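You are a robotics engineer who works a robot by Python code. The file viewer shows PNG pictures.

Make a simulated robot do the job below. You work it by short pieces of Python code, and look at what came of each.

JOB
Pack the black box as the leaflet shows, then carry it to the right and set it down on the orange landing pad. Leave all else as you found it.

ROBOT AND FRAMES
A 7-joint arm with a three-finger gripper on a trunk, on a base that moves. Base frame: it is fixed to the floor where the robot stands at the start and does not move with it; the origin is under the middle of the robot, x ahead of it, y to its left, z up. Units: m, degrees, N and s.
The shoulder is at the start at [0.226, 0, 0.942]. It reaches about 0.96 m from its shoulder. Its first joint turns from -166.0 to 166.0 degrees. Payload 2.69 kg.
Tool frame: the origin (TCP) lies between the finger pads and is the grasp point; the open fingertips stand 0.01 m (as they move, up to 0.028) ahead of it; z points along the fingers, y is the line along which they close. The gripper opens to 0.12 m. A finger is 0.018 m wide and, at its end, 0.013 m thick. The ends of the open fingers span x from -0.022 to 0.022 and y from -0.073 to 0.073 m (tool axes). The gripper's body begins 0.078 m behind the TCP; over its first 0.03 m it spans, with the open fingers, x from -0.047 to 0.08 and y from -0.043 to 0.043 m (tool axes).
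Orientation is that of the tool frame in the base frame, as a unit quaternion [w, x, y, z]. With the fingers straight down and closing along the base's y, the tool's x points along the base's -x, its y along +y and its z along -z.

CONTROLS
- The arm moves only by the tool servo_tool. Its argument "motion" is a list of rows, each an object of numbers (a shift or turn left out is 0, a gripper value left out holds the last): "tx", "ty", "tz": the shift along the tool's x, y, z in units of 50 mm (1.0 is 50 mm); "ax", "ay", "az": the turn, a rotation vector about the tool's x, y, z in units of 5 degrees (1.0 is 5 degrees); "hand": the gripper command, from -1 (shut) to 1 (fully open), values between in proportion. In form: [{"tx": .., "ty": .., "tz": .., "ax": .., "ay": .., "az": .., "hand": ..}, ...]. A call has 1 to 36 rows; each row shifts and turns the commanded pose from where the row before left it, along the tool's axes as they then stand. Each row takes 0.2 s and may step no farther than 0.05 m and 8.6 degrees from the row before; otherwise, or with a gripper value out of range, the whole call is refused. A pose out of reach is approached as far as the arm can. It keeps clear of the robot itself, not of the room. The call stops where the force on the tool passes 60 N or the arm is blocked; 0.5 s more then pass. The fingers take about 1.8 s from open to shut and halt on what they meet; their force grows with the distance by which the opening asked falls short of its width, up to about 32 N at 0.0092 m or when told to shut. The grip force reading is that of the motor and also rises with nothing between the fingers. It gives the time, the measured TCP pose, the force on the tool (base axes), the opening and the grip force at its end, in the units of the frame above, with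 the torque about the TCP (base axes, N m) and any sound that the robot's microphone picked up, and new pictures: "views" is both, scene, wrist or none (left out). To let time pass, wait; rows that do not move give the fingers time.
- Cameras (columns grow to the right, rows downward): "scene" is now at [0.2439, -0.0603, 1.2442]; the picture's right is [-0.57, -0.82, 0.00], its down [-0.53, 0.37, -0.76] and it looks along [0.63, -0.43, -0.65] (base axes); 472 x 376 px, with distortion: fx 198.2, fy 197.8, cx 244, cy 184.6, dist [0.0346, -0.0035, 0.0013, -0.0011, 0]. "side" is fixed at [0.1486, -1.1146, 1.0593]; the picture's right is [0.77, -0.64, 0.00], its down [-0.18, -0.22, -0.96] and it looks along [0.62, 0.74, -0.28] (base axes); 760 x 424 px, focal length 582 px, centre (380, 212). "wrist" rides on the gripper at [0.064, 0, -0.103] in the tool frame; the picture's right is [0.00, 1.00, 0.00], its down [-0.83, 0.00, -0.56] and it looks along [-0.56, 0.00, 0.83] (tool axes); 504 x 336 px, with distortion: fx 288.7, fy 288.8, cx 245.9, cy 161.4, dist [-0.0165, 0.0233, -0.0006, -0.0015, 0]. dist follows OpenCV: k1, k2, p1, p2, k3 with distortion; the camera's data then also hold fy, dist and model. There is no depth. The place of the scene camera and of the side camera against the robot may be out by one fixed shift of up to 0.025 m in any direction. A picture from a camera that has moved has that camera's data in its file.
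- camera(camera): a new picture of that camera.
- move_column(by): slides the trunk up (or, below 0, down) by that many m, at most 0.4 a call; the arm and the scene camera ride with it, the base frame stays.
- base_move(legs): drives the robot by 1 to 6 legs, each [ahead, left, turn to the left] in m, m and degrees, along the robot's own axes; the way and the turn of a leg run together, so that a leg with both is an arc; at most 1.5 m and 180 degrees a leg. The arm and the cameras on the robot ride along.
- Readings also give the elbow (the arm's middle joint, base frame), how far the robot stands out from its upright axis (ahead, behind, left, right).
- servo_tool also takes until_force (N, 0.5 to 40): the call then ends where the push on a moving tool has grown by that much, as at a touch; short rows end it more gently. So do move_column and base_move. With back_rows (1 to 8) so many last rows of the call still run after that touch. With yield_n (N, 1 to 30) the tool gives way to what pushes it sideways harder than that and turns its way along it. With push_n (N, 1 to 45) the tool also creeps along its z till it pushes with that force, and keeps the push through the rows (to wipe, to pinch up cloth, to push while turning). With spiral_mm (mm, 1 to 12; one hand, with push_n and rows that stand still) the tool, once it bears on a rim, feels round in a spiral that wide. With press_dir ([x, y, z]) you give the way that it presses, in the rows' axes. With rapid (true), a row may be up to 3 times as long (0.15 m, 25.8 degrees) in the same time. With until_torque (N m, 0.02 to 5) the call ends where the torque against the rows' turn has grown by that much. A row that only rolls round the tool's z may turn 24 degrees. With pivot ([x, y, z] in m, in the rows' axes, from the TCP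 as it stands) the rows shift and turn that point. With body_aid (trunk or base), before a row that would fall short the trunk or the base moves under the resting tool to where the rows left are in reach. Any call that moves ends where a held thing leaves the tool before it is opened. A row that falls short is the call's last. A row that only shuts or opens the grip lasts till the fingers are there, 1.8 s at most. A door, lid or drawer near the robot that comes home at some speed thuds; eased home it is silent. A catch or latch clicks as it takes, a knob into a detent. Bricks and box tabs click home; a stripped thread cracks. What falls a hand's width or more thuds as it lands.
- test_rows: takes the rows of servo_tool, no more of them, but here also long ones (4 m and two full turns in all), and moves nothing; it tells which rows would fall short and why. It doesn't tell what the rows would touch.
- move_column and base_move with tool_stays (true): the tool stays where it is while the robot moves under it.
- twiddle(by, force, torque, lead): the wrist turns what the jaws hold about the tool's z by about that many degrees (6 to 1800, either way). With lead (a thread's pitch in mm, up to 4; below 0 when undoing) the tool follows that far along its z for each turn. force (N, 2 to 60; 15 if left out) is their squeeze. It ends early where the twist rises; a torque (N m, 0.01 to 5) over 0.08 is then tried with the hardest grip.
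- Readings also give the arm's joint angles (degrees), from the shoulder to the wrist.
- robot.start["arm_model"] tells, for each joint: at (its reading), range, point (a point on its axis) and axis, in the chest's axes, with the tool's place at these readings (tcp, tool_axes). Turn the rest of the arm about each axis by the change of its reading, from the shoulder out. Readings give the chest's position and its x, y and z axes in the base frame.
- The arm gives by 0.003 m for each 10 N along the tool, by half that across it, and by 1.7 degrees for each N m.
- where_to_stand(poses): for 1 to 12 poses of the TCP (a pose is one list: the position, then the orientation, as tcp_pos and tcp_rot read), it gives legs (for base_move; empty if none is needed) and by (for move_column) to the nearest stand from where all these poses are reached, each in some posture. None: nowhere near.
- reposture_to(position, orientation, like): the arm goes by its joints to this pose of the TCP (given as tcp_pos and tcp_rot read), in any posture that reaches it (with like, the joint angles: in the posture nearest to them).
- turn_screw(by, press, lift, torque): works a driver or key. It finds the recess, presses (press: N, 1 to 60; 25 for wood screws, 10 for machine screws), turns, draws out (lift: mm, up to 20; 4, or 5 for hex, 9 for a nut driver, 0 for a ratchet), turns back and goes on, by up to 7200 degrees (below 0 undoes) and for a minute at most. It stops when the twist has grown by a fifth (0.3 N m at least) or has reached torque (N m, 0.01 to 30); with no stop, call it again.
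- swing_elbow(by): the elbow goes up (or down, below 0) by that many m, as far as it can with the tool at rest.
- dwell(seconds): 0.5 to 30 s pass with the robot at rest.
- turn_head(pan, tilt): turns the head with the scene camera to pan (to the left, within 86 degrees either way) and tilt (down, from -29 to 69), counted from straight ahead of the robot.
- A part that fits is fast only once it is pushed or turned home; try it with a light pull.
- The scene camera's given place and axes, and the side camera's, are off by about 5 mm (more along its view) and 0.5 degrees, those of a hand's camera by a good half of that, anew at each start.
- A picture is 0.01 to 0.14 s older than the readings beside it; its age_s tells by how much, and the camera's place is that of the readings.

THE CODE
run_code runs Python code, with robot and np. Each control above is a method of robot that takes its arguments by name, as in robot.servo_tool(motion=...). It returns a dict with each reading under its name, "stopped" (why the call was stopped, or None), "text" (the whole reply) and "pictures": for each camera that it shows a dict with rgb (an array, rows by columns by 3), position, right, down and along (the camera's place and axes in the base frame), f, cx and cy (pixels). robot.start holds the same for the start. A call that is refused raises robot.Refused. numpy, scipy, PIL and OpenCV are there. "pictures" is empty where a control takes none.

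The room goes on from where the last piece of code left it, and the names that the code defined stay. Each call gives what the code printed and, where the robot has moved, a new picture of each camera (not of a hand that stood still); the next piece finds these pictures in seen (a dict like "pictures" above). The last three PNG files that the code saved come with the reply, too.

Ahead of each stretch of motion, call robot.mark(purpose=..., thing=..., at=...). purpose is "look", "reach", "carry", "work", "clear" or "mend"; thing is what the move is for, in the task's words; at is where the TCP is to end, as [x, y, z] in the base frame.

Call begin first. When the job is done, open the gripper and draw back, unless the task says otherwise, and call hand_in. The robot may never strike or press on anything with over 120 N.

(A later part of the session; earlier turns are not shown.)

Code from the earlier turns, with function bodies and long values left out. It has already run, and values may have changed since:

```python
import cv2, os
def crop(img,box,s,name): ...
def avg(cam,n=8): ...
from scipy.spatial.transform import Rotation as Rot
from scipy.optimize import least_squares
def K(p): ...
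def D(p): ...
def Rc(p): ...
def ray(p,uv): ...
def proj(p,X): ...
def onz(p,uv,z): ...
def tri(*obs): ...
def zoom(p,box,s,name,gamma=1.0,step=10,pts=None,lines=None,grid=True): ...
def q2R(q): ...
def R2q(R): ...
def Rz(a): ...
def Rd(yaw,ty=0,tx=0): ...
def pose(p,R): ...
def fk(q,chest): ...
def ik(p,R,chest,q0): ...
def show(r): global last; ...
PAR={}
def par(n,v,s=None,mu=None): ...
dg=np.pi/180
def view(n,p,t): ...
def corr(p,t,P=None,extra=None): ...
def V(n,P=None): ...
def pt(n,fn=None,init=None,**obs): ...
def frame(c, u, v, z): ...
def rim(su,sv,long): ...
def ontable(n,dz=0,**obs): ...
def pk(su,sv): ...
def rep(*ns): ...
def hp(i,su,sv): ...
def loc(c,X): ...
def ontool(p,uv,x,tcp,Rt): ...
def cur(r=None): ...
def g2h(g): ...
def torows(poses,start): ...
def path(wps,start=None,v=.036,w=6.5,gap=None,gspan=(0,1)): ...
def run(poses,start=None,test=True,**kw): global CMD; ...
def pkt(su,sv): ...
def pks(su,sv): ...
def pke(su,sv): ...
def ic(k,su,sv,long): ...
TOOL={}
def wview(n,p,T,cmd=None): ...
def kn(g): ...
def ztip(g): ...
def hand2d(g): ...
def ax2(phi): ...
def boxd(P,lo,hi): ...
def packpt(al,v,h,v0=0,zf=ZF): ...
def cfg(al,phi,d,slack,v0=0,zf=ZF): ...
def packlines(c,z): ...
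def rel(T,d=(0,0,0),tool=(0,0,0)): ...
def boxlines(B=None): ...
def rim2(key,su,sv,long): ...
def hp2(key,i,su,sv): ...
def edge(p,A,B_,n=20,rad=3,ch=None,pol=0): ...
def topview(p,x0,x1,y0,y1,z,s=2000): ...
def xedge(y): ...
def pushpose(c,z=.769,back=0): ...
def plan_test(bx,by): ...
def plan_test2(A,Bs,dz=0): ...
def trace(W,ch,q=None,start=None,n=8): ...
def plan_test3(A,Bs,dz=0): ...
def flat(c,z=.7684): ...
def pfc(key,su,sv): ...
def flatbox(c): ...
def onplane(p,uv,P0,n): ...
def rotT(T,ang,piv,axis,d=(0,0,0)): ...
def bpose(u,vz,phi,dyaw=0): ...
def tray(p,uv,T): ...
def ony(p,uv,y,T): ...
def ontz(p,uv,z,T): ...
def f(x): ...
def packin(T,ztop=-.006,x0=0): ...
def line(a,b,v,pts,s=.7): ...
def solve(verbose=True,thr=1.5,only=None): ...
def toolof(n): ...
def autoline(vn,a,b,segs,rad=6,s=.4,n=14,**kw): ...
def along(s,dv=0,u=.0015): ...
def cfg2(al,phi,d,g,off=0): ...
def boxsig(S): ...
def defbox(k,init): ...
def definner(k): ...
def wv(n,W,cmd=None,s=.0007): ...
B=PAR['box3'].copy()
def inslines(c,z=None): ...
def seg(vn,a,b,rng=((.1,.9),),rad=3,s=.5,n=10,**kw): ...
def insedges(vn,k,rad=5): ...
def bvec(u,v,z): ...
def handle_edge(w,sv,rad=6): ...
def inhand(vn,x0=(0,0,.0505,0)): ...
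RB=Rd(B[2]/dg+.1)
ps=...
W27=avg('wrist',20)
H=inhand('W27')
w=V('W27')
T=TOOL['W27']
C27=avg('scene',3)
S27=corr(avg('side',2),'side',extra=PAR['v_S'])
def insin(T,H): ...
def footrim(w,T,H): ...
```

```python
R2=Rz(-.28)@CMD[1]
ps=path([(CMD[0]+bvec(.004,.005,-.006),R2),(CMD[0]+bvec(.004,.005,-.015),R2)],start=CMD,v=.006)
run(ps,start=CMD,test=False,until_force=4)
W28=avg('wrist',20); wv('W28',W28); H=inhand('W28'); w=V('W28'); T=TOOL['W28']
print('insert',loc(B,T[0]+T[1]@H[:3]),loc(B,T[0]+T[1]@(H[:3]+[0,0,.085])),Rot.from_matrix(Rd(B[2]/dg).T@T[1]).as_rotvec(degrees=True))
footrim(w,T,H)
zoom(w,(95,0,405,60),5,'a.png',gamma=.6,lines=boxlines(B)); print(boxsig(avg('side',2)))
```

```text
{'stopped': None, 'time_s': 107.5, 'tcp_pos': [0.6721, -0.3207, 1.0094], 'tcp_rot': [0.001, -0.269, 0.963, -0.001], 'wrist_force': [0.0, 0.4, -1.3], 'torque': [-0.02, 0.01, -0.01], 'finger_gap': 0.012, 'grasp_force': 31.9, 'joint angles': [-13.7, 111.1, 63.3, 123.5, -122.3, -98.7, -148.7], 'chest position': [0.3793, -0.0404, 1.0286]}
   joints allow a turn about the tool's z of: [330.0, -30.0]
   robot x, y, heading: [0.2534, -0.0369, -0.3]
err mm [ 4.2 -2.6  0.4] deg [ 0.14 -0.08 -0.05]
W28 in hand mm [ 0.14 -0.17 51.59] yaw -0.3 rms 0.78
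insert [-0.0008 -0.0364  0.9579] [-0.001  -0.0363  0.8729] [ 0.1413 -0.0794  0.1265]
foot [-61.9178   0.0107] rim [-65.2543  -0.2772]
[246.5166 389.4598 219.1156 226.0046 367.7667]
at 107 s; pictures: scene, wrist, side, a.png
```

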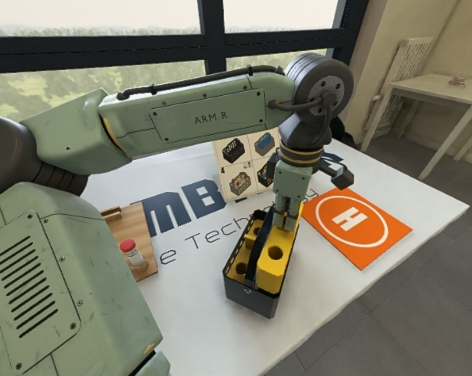

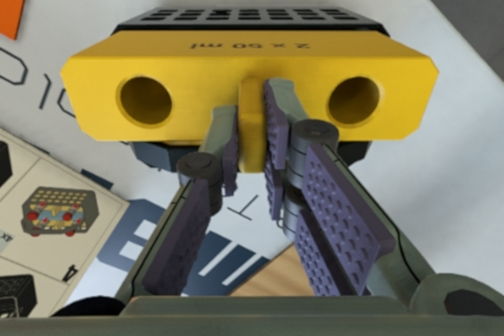

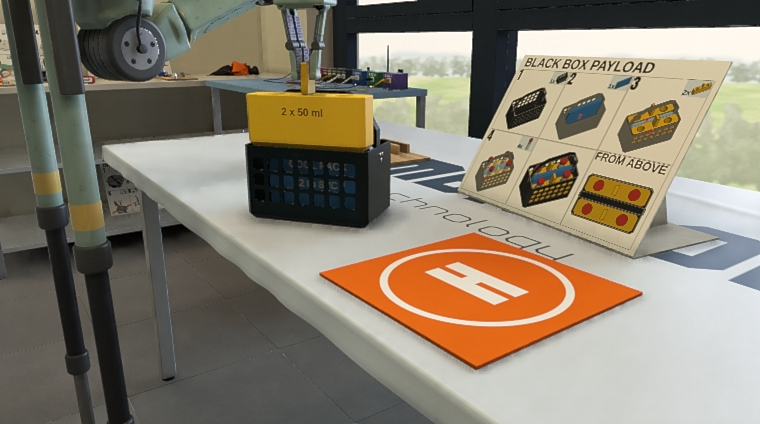

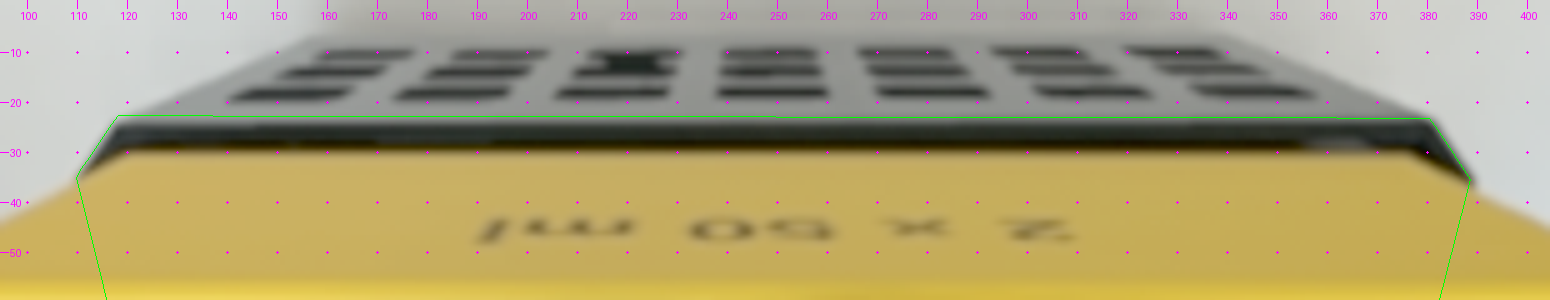

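```python
Tb=(CMD[0]+bvec(.001,0,0),Rz(.17)@CMD[1])
zs_=[-.003,-.007]+list(np.arange(-.012,-.1125,-.005))+[-.116,-.118,-.12,-.122,-.124,-.125]
run([rel(Tb,(0,0,z))+(None,) for z in zs_],start=CMD,until_force=5)
W29=avg('wrist',16); wv('W29',W29); w=V('W29'); T=TOOL['W29']; print(loc(B,T[0]))
zoom(w,(0,0,504,336),3,'a.png',step=20,lines=boxlines(B),gamma=.6)
S29=avg('side',2); print(boxsig(S29))
```

```text
29 rows: every row is in reach
{'stopped': "stopped in row 29: the force on the tool changed by as much as was asked; the commanded pose now lies on the row's line, as far along as the tool got", 'time_s': 113.7, 'tcp_pos': [0.6701, -0.3207, 0.8909], 'tcp_rot': [0.0, -0.269, 0.963, 0.001], 'wrist_force': [-0.9, -0.9, 1.1], 'torque': [-0.01, -0.01, -0.02], 'finger_gap': 0.012, 'grasp_force': 32.0, 'joint angles': [-13.7, 104.2, 78.4, 132.8, -108.2, -88.7, -151.7], 'chest position': [0.3788, -0.0411, 1.0261]}
   joints allow a turn about the tool's z of: [330.0, -20.0]
   robot x, y, heading: [0.2533, -0.0369, -0.3]
   stopped in row 29: the force on the tool changed by as much as was asked; the commanded pose now lies on the row's line, as far along as the tool got
err mm [ 2.7 -3.4  6.9] deg [-0.11 -0.03  0.12]
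[ 0.0008 -0.0376  0.8902]
[246.4751 389.4798 219.1405 226.1455 367.5167]
at 114 s; pictures: scene, wrist, side, a.png
```

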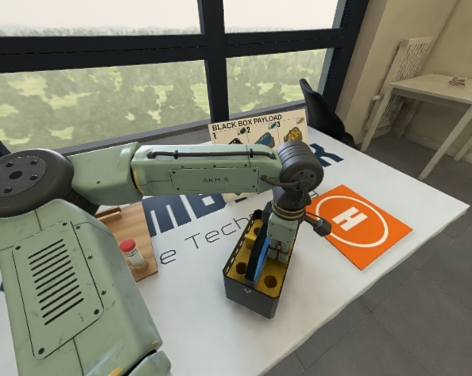

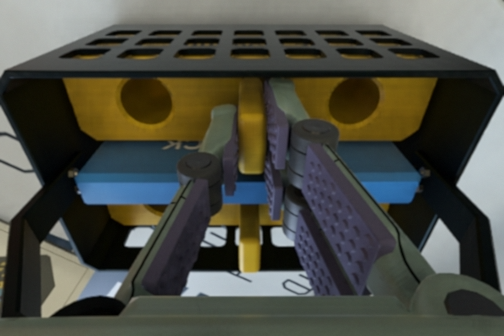

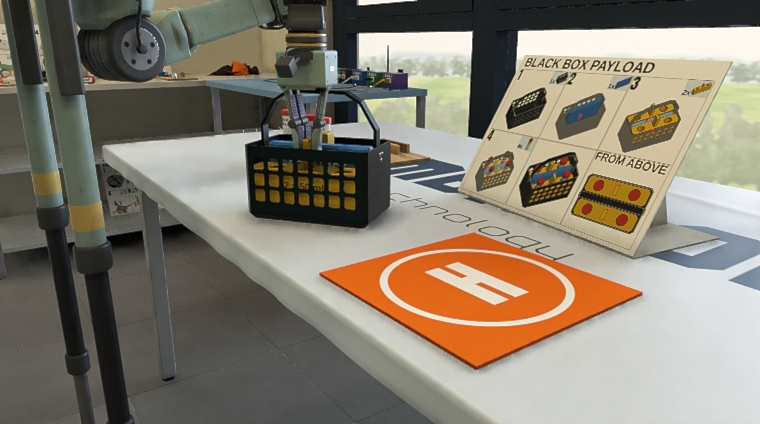

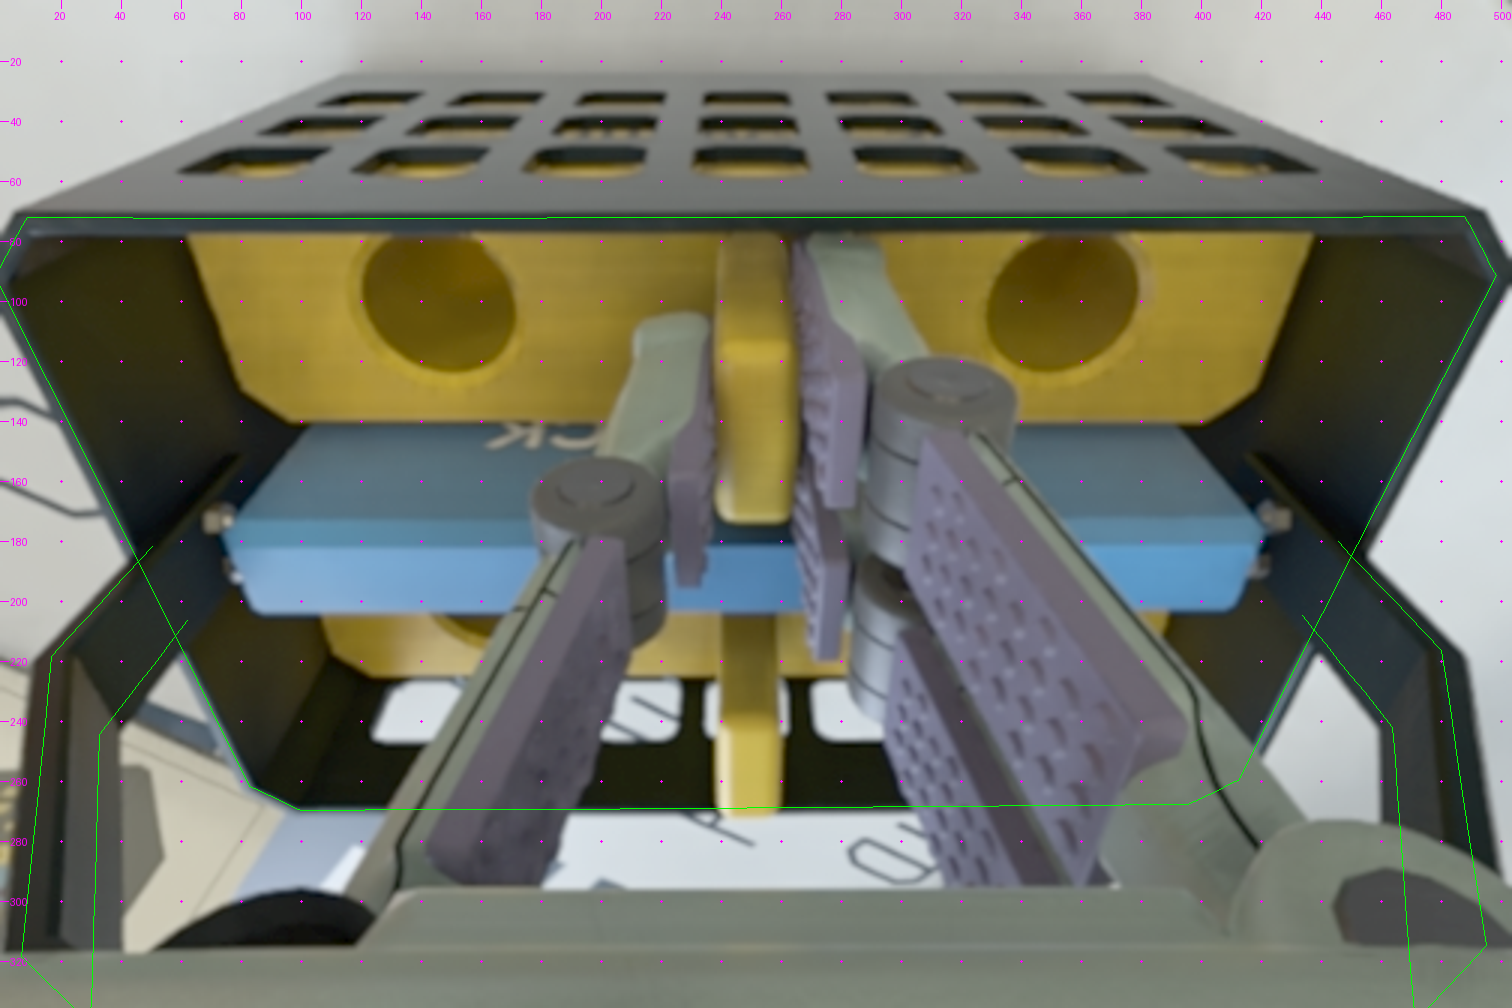

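```python
RB=Rd(B[2]/dg+.1); T=(TOOL['W29'][0],CMD[1])
up=rel(T,bvec(0,-.002,.05))
robot.mark(purpose='clear',thing='yellow insert',at=up[0].tolist())
run([T+(g2h(.03),)]+path([up],start=T,v=.025),start=T,test=False)
CAPS=[PAR['cap%d'%i].copy() for i in (4,3,2,1)]; print(CAPS)
RT=Rd(-4); c=CAPS[0]
robot.mark(purpose='reach',thing='sample tube',at=[c[0],c[1],.887])
ps=path([(frame(B,.012,-.04,1.0),RB),(frame(B,.04,.02,1.015),Rd(26)),([c[0]-.015,c[1]-.02,.965],RT),([c[0]+.001,c[1]-.001,.915],RT)],start=CMD,gap=.047,gspan=(.3,1))
run(ps,start=CMD)
W30=avg('wrist',16); wv('W30',W30)
def circ(c,r): return [[c[0]+r*np.cos(t),c[1]+r*np.sin(t),c[2]] for t in np.linspace(0,2*np.pi,25)]
zoom(V('W30'),(0,0,504,336),3,'a.png',step=20,lines=[circ(c,.0175) for c in CAPS])
```

```text
{'stopped': None, 'time_s': 115.7, 'tcp_pos': [0.6687, -0.3218, 0.9407], 'tcp_rot': [0.0, -0.269, 0.963, 0.001], 'wrist_force': [0.7, 0.2, 0.3], 'torque': [-0.02, -0.02, 0.05], 'finger_gap': 0.0295, 'grasp_force': 0.0, 'joint angles': [-13.6, 106.9, 71.2, 129.6, -115.0, -93.0, -150.9], 'chest position': [0.3789, -0.0411, 1.0261]}
   joints allow a turn about the tool's z of: [330.0, -30.0]
   robot x, y, heading: [0.2534, -0.0369, -0.3]
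err mm [ 0.5 -0.1  0.5] deg [-0.11 -0.03  0.12]
[array([ 0.9043, -0.0222,  0.8741]), array([0.9092, 0.0388, 0.8742]), array([0.9166, 0.1006, 0.8749]), array([0.9224, 0.1631, 0.8726])]
16 rows: every row is in reach
{'stopped': None, 'time_s': 119.3, 'tcp_pos': [0.9062, -0.0227, 0.9129], 'tcp_rot': [-0.001, 0.033, 0.999, 0.002], 'wrist_force': [0.0, 0.5, -0.3], 'torque': [-0.02, 0.04, 0.0], 'finger_gap': 0.0464, 'grasp_force': 0.0, 'joint angles': [-61.4, 98.7, 76.7, 115.4, -103.7, -98.2, -52.3], 'chest position': [0.3788, -0.0411, 1.0262]}
   joints allow a turn about the tool's z of: [220.0, -130.0]
   robot x, y, heading: [0.2534, -0.0369, -0.3]
err mm [ 0.9  0.5 -2.1] deg [-0.23  0.12 -0.22]
at 119 s; pictures: scene, wrist, side, a.png
```

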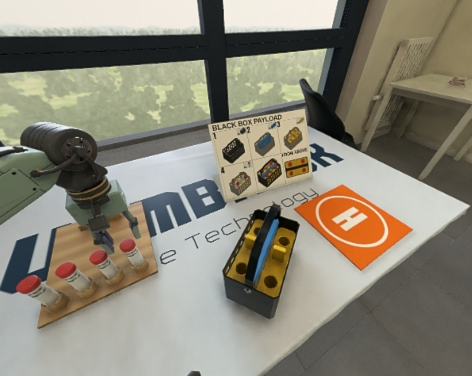

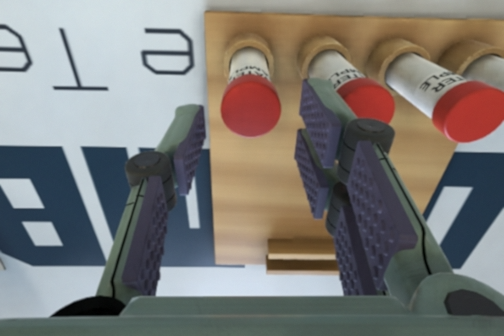

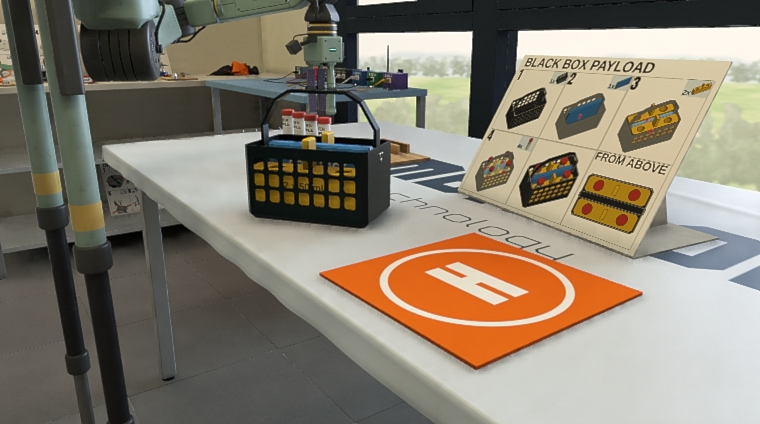

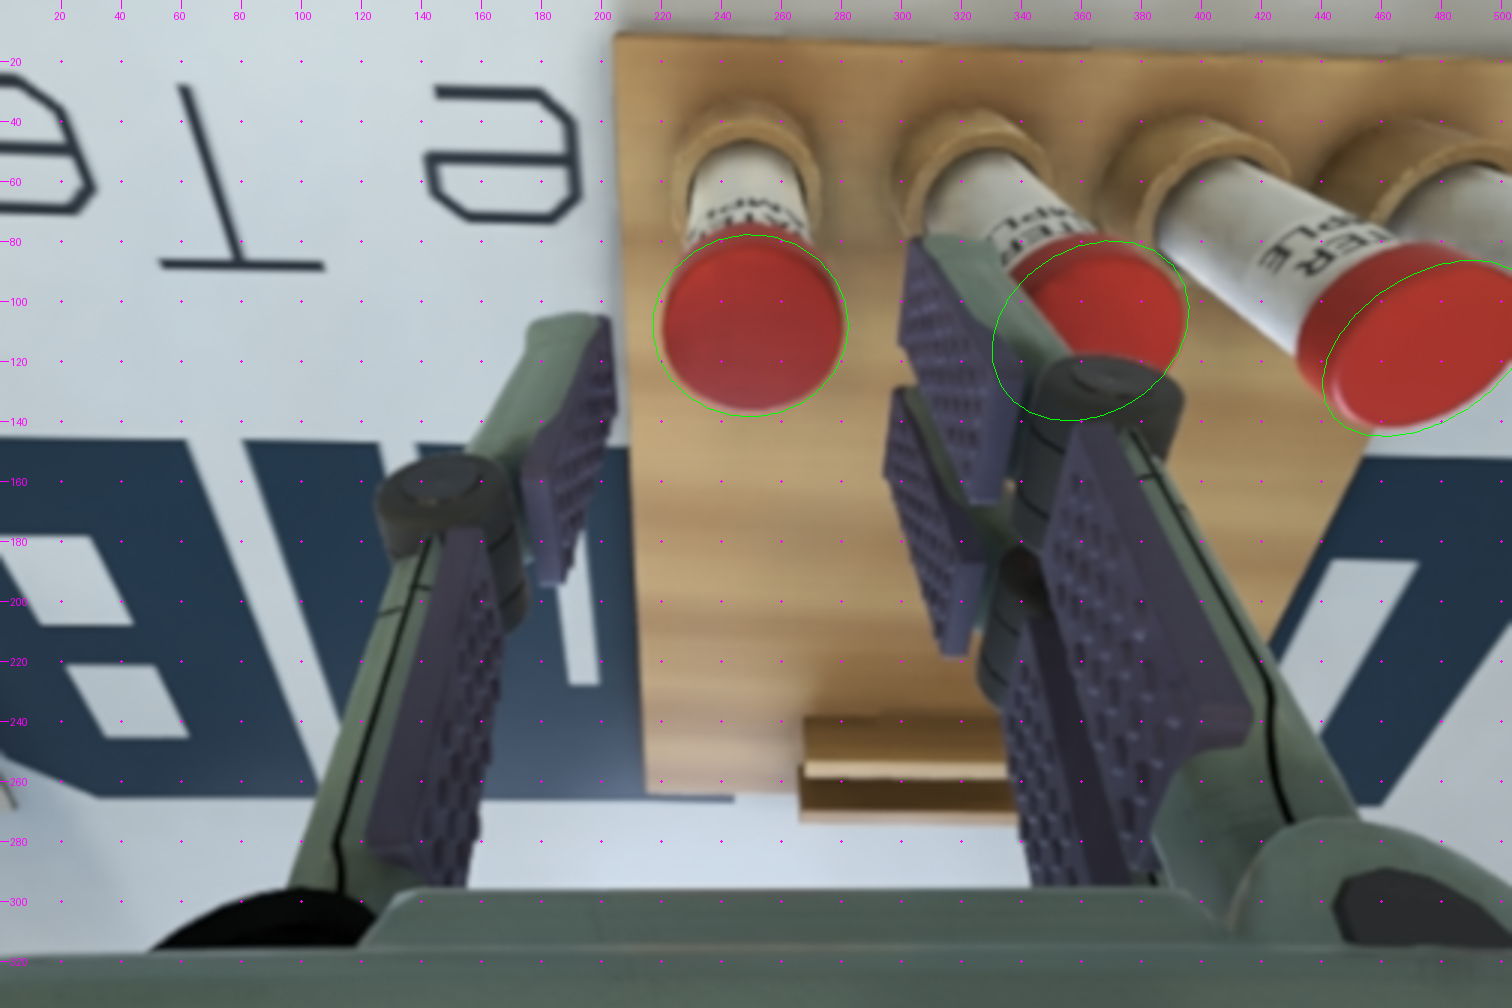

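```python
def circfit(w,c,r,angs,rad=5,ch=(1,-1,0),pol=-1,fixr=None,it=2):
    """fit a level circle; angs in degrees about the base z"""
    c=np.array(c,float); img=w['rgb'].astype(np.float32)
    for k in range(it):
        P=[]
        for t in np.radians(angs):
            d=np.array([np.cos(t),np.sin(t),0]); q,q2=proj(w,[c+r*d,c+(r+.001)*d]); n=(q2-q)/np.linalg.norm(q2-q); ts=np.arange(-rad,rad+.01,.1)
            sm=lambda off:cv2.remap(img,*[(q[i]+(ts+off)*n[i]).astype(np.float32)[None] for i in (0,1)],cv2.INTER_CUBIC)[0]
            g=pol*((sm(.8)-sm(-.8))@np.array(ch,float)); P.append(onz(w,q+ts[g.argmax()]*n,c[2])[:2])
        P=np.array(P)
        s=least_squares(lambda x:np.r_[(np.linalg.norm(P-x[:2],axis=1)-x[2])*1000,0 if fixr is None else (x[2]-fixr)*1e4],np.r_[c[:2],r],loss='soft_l1',f_scale=.2,x_scale=.001)
        c[:2]=s.x[:2]; r=s.x[2]; rad=min(rad,3)
    return c,r,s.fun.std()
w=V('W30'); T=TOOL['W30']
c,r,e=circfit(w,[CAPS[0][0],CAPS[0][1],.8735],.0165,np.arange(-90,91,10)); print(c,r,e)
c2,r2,e2=circfit(w,[CAPS[1][0],CAPS[1][1],.8735],r,np.arange(70,140,6),fixr=r); print(c2,e2)
c3,r3,e3=circfit(w,[CAPS[2][0],CAPS[2][1],.8735],r,np.arange(-30,60,6),fixr=r); print(c3,e3)
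print('body',[onplane(w,uv,c,np.array([1.,0,0])) for uv in [(229.5,62),(267.5,62)]])
T=(T[0],CMD[1]); G=(np.array([c[0],c[1],.887]),CMD[1])
run(path([G],start=T,v=.016)+[G+(-1.,)]*3,start=T,test=False)
W31=avg('wrist',16); wv('W31',W31)
zoom(V('W31'),(150,0,350,200),5,'a.png',step=10)
```

```text
[ 0.9047 -0.0219  0.8735] 0.016206722799848618 0.18917066468758534
[0.9112 0.0401 0.8735] 0.13977847393105053
[0.9169 0.1021 0.8735] 0.14482907845001966
body [array([ 0.9047, -0.0371,  0.7729]), array([ 0.9047, -0.006 ,  0.7805])]
{'stopped': None, 'time_s': 121.7, 'tcp_pos': [0.9046, -0.0228, 0.8865], 'tcp_rot': [-0.001, 0.033, 0.999, 0.001], 'wrist_force': [-0.6, 0.1, -0.1], 'torque': [-0.04, -0.03, -0.01], 'finger_gap': 0.0325, 'grasp_force': 31.9, 'joint angles': [-61.6, 96.6, 79.2, 116.8, -100.9, -96.8, -52.8], 'chest position': [0.3789, -0.0411, 1.0262]}
   mean force: [0.42, -0.13, 0.16]
   joints allow a turn about the tool's z of: [220.0, -120.0]
   robot x, y, heading: [0.2534, -0.0369, -0.3]
err mm [-0.1 -0.9 -0.5] deg [-0.11  0.12 -0.22]
at 122 s; pictures: scene, wrist, side, a.png
```

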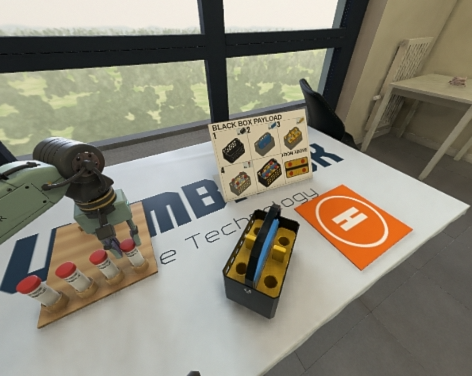

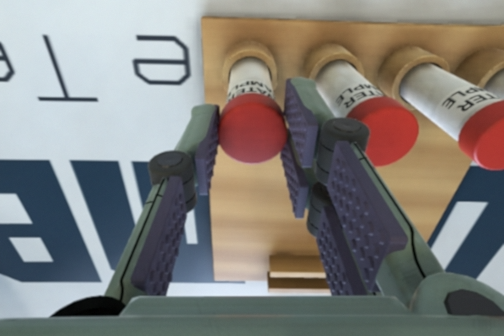

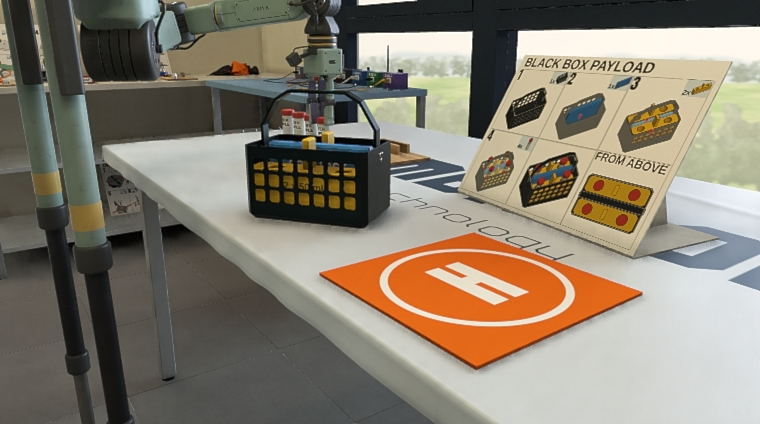

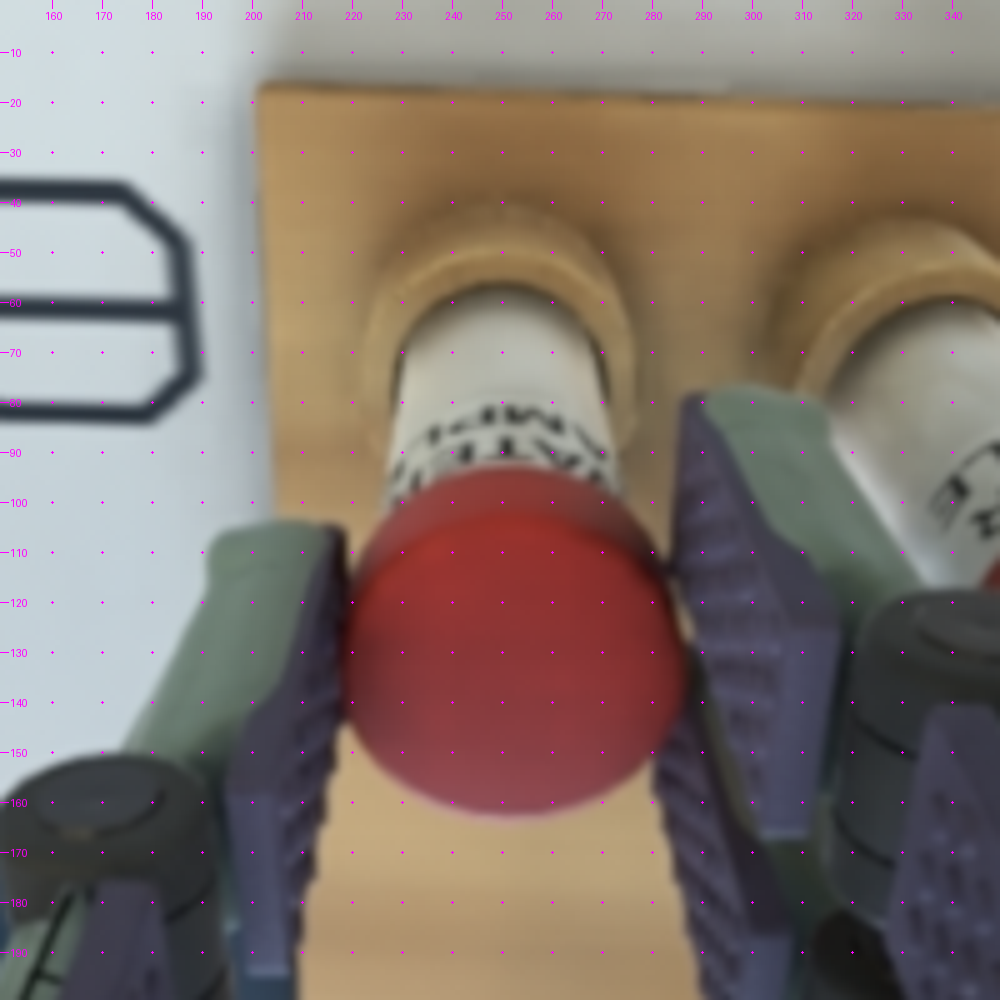

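```python
HOLES=[(.06,.0366),(-.06,.0366),(.06,-.0368),(-.06,-.0368)]
hu,hv=HOLES[0]; T=(TOOL['W31'][0],CMD[1])
robot.mark(purpose='carry',thing='sample tube',at=frame(B,hu,hv,.888).tolist())
ps=path([rel(T,(0,0,.045)),(frame(B,hu+.02,hv+.09,1.018),Rd(26)),(frame(B,hu,hv+.004,1.02),RB),(frame(B,hu,hv,1.008),RB)],start=T,v=.028)
run(ps,start=T)
W32=avg('wrist',16); wv('W32',W32); w=V('W32'); T=TOOL['W32']; print(loc(B,T[0]),loc(B,T[0]+T[1][:,2]*.1286))
def tubein(T): return [[T[0]+T[1]@np.array([.014*np.cos(t),.014*np.sin(t),z]) for t in np.linspace(0,2*np.pi,17)] for z in (.03,.1286)]
def look3(vn):
    w=V(vn); T=TOOL[vn]
    zoom(w,(50,0,450,200),4,'a.png',step=20,lines=boxlines(B)+tubein(T)[1:],gamma=.6)
    zoom(corr(avg('side',2),'side',extra=PAR['v_S']),(235,30,400,170),7,'b.png',lines=tubein(T),gamma=.8)
    zoom(corr(avg('scene',2),'scene'),(215,190,315,305),9,'c.png',lines=tubein(T)[1:]+[circ(frame(B,u,v,.838),.016) for u,v in HOLES],gamma=.7)
look3('W32')
```

```text
16 rows: every row is in reach
{'stopped': None, 'time_s': 125.4, 'tcp_pos': [0.7018, -0.2321, 1.0083], 'tcp_rot': [0.0, -0.272, 0.962, 0.001], 'wrist_force': [-0.3, 0.5, -0.2], 'torque': [0.03, 0.0, -0.01], 'finger_gap': 0.0325, 'grasp_force': 31.7, 'joint angles': [-33.6, 110.9, 58.6, 130.6, -126.5, -97.9, -137.2], 'chest position': [0.3784, -0.041, 1.0267]}
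   joints allow a turn about the tool's z of: [320.0, -40.0]
   robot x, y, heading: [0.2534, -0.0369, -0.3]
err mm [-0.7 -0.6  0.3] deg [-0.11 -0.03 -0.14]
[0.0598 0.035  1.0085] [0.06   0.035  0.8799]
at 125 s; pictures: scene, wrist, side, a.png, b.png, c.png
```

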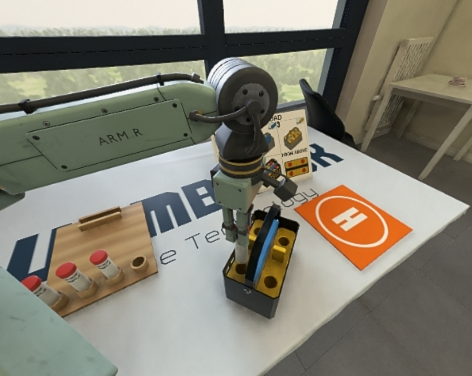

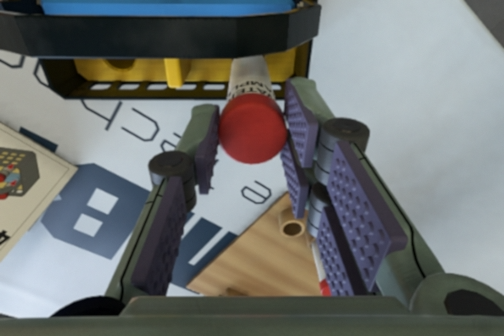

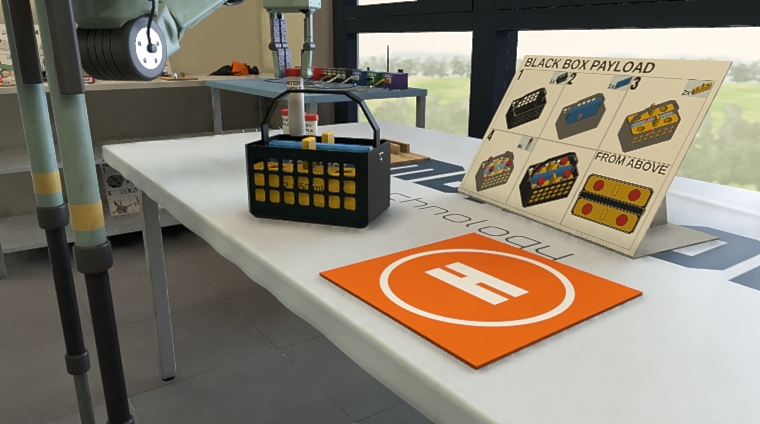

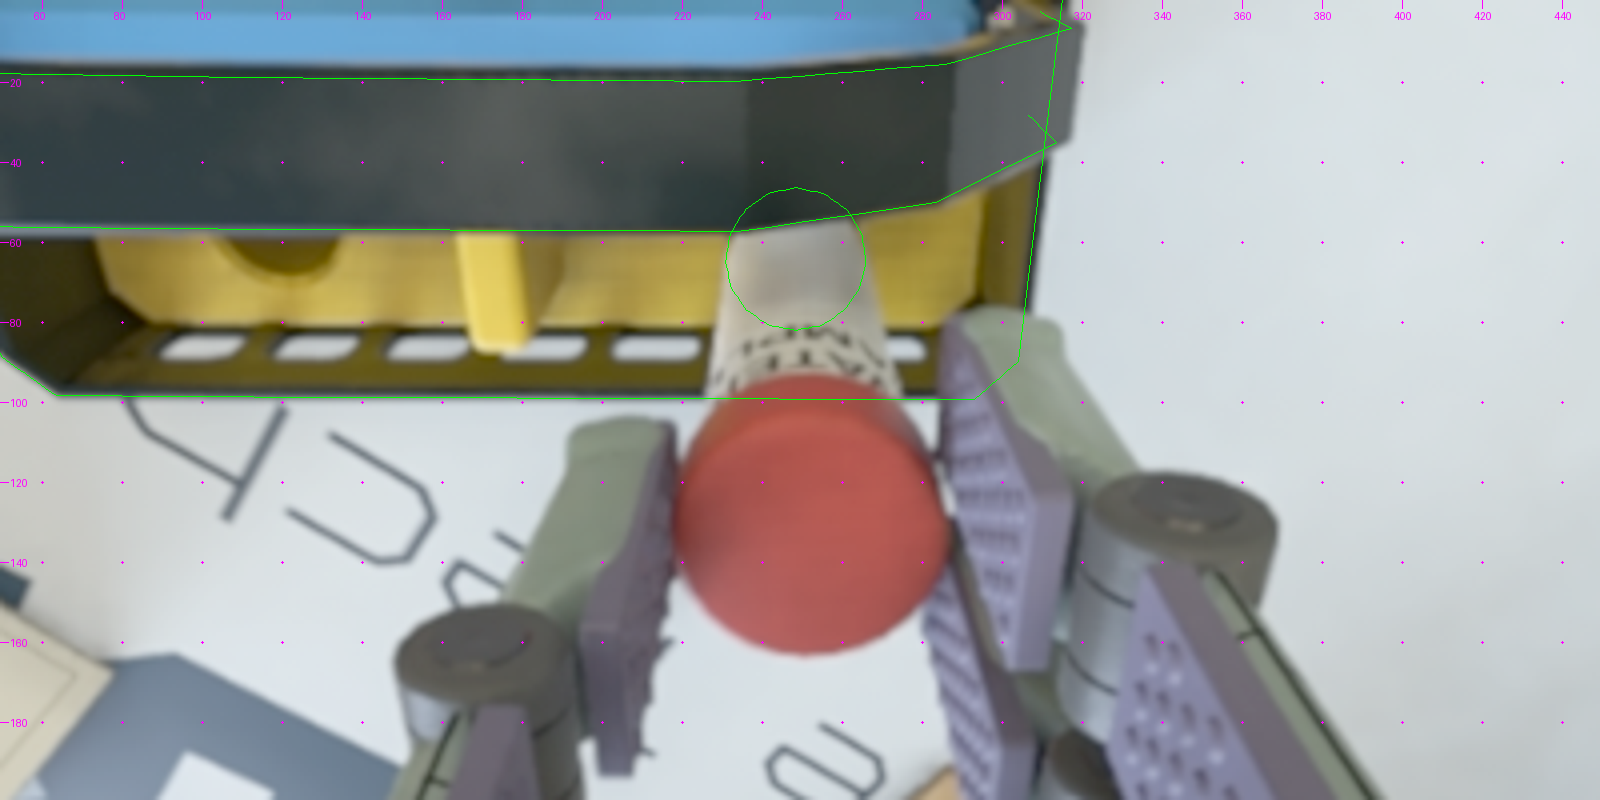

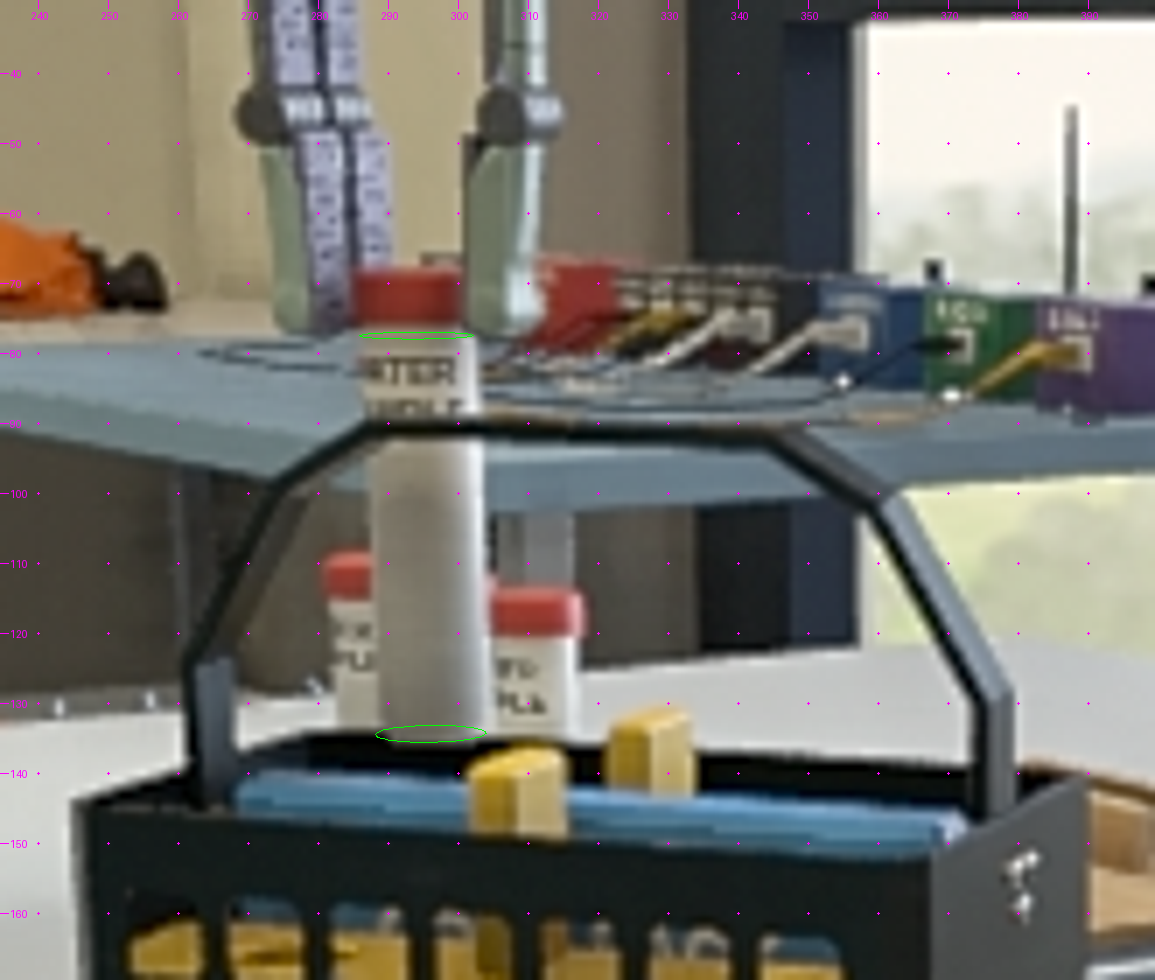

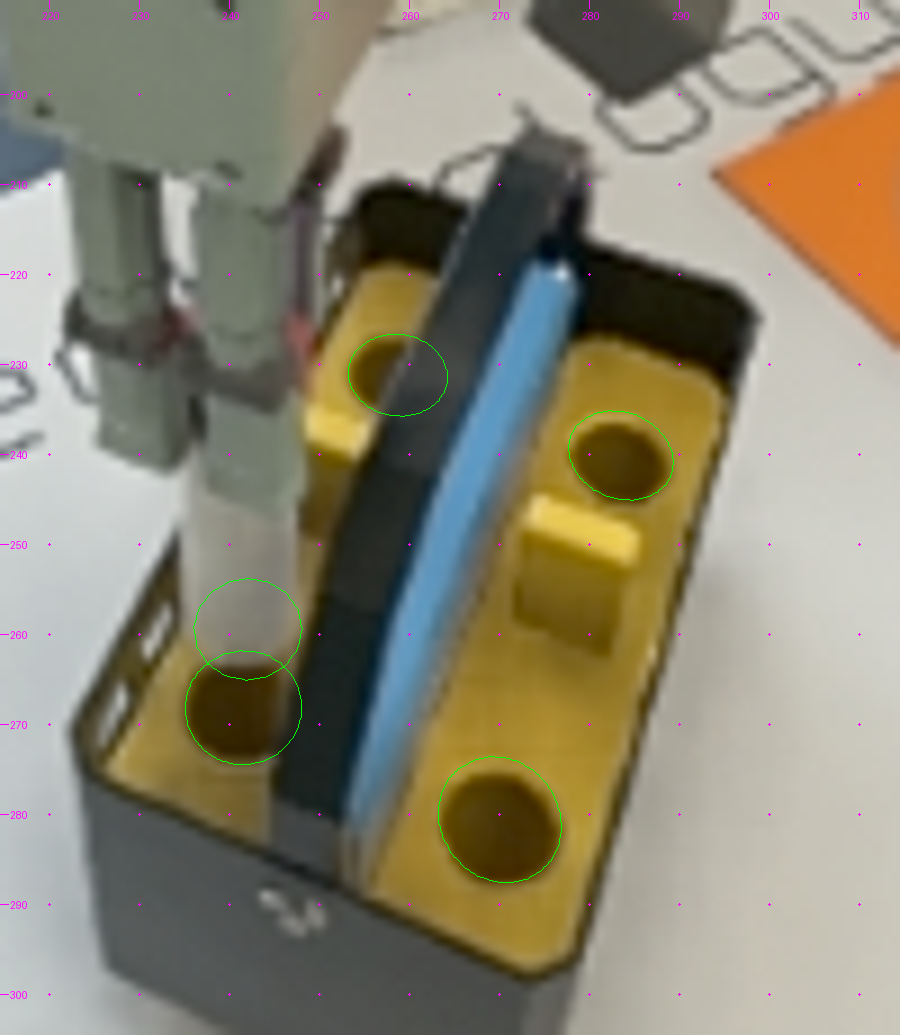

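```python
cs=corr(avg('scene',3),'scene'); sd=corr(avg('side',3),'side',extra=PAR['v_S']); w=V('W32'); T=TOOL['W32']
ua=bvec(1,0,0); va=bvec(0,1,0)
for row in (248,252,256,259):
    print(row,cs['rgb'][row,231:252,2])
for row in (266,268,270): print(row,cs['rgb'][row,231:252,0])
hc,hr,e=circfit(cs,frame(B,.06,.0366,.837),.015,np.arange(-60,150,15),rad=2,ch=(1,1,0),pol=1,fixr=.015); print('hole',loc(B,hc),e)
hc,hr,e=circfit(cs,frame(B,.06,-.0368,.837),.015,np.arange(0,360,15),rad=2,ch=(1,1,0),pol=1); print('near hole',loc(B,hc),hr,e)
L=edge(cs,(234.7,247),(234.7,257),4,2,ch=[0,0,1],pol=0); R_=edge(cs,(247,249),(246.5,257),4,2,ch=[0,0,1])
for a,b in zip(L,R_): print(a,b,loc(B,onplane(cs,a,frame(B,.06,0,0),ua)),loc(B,onplane(cs,b,frame(B,.06,0,0),ua)))
L=edge(w,(231,64),(227,95),3,3,ch=[0,0,1]); R_=edge(w,(266.5,64),(273.5,95),3,3,ch=[0,0,1])
for a,b in zip(L,R_): print('wrist',a,b,loc(B,onplane(w,(a+b)/2,frame(B,0,.0366,0),va)))
print('tab',loc(B,onz(w,(174,87),.8875)),'end',loc(B,onz(w,(293.7,62),.838)),'far edge',loc(B,onz(w,(200,81),.838)))
w31=V('W31'); T31=TOOL['W31']
cc,r,e=circfit(w31,[.9047,-.0219,.8735],.0162,np.arange(-60,61,10),fixr=.0162); print('cap in tool',T31[1].T@(cc-T31[0]))
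for z in (.778,.783): 
    cc,r,e=circfit(w31,[.9047,-.0219,z],.0155,np.arange(90,271,10),rad=3,ch=(1,1,0),pol=1); print('cup in tool',T31[1].T@(cc-T31[0]),r,e)
```

```text
248 [187 187 185 130 128 122 110 107 102  97  94  98  94  90  87  96  96  21   5   6  12]
252 [190  91  14  28 114 130 116 109 102  97  92  89  84  82  84  85  80  41  36  25   7]
256 [ 14  17  21  19  90 115 102  98  93  92  88  85  81  80  81  82  79  61  30   0   4]
259 [ 36 110  88  28  75  94  89  89  87  83  80  80  80  78  78  78  76  55   8   1  10]
266 [ 81 107 119 117  99  58  32  29  30  30  30  32  33  35  41  50  31  12  11  10   9]
268 [112 112 117 111  79  36  29  30  29  29  29  30  32  33  39  42  18  10  10   9   9]
270 [121 118 117 113  82  37  29  29  28  27  27  26  29  29  34  29  12  10  10  10  10]
hole [0.0607 0.0373 0.837 ] 1.0165022554845498
near hole [ 0.0621 -0.0376  0.837 ] 0.01480638568436859 0.5548175369064118
[233.6 247. ] [247.5988 249.0374] [0.06   0.0557 0.9175] [0.06   0.0217 0.9314]
[232.7    250.3333] [247.532  251.7103] [0.06   0.0585 0.9021] [0.06   0.0217 0.9209]
[234.6    253.6667] [247.4651 254.3832] [0.06  0.054 0.891] [0.06   0.0217 0.9102]
[234.8 257. ] [248.4961 257.1248] [0.06   0.0539 0.8765] [0.06   0.0191 0.9006]
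wrist [230.7025  63.9616] [266.5  64. ] [0.0603 0.0366 0.8716]
wrist [228.7025  79.4616] [270.3902  79.4119] [0.0604 0.0366 0.9112]
wrist [226.5041  94.936 ] [274.3779  94.8018] [0.0604 0.0366 0.9411]
tab [0.0003 0.0508 0.8875] end [0.1031 0.0437 0.838 ] far edge [0.014  0.0622 0.838 ]
cap in tool [-0.0002  0.0004  0.0134]
cup in tool [-0.0046  0.0005  0.1089] 0.01654062099756403 0.08139523225075947
cup in tool [-0.003   0.0005  0.1039] 0.01615252423627319 0.08501582532518615
at 125 s; pictures: none, as the robot has not moved
```

```python
def insert_tube(du,dv,z0,zend=.8855,force=4):
    Tb=rel(CMD,bvec(du,dv,0)); dz=zend-z0
    zs_=[-.003,-.007]+list(np.linspace(-.012,dz+.008,int(np.ceil((-dz-.02)/.005))+1))+[dz+.005,dz+.003,dz+.0015,dz]
    return run([rel(Tb,(0,0,z))+(None,) for z in zs_],start=CMD,until_force=force)
insert_tube(0,.001,T[0][2])
W33=avg('wrist',12); wv('W33',W33); print(loc(B,TOOL['W33'][0]),boxsig(avg('side',2)))
zoom(W33,(0,0,504,336),3,'a.png',step=20,gamma=.6); zoom(avg('side',2),(235,50,420,240),6,'b.png',step=20,gamma=.7)
```

```text
28 rows: every row is in reach
{'stopped': "stopped in row 26: the force on the tool changed by as much as was asked; the commanded pose now lies on the row's line, as far along as the tool got", 'time_s': 131.0, 'tcp_pos': [0.7032, -0.2307, 0.8965], 'tcp_rot': [0.0, -0.272, 0.962, 0.0], 'wrist_force': [0.4, -1.4, 1.6], 'torque': [0.02, -0.02, 0.03], 'finger_gap': 0.0325, 'grasp_force': 31.9, 'joint angles': [-33.5, 104.4, 74.1, 140.1, -111.3, -88.9, -140.0], 'chest position': [0.3784, -0.041, 1.0265]}
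   joints allow a turn about the tool's z of: [320.0, -40.0]
   robot x, y, heading: [0.2534, -0.0369, -0.3]
   stopped in row 26: the force on the tool changed by as much as was asked; the commanded pose now lies on the row's line, as far along as the tool got
err mm [-0.2  0.3 11.5] deg [ 0.    0.   -0.14]
[0.0605 0.0374 0.8964] [246.5166 389.4798 219.1405 226.1372 367.5167]
at 131 s; pictures: scene, wrist, side, a.png, b.png
```

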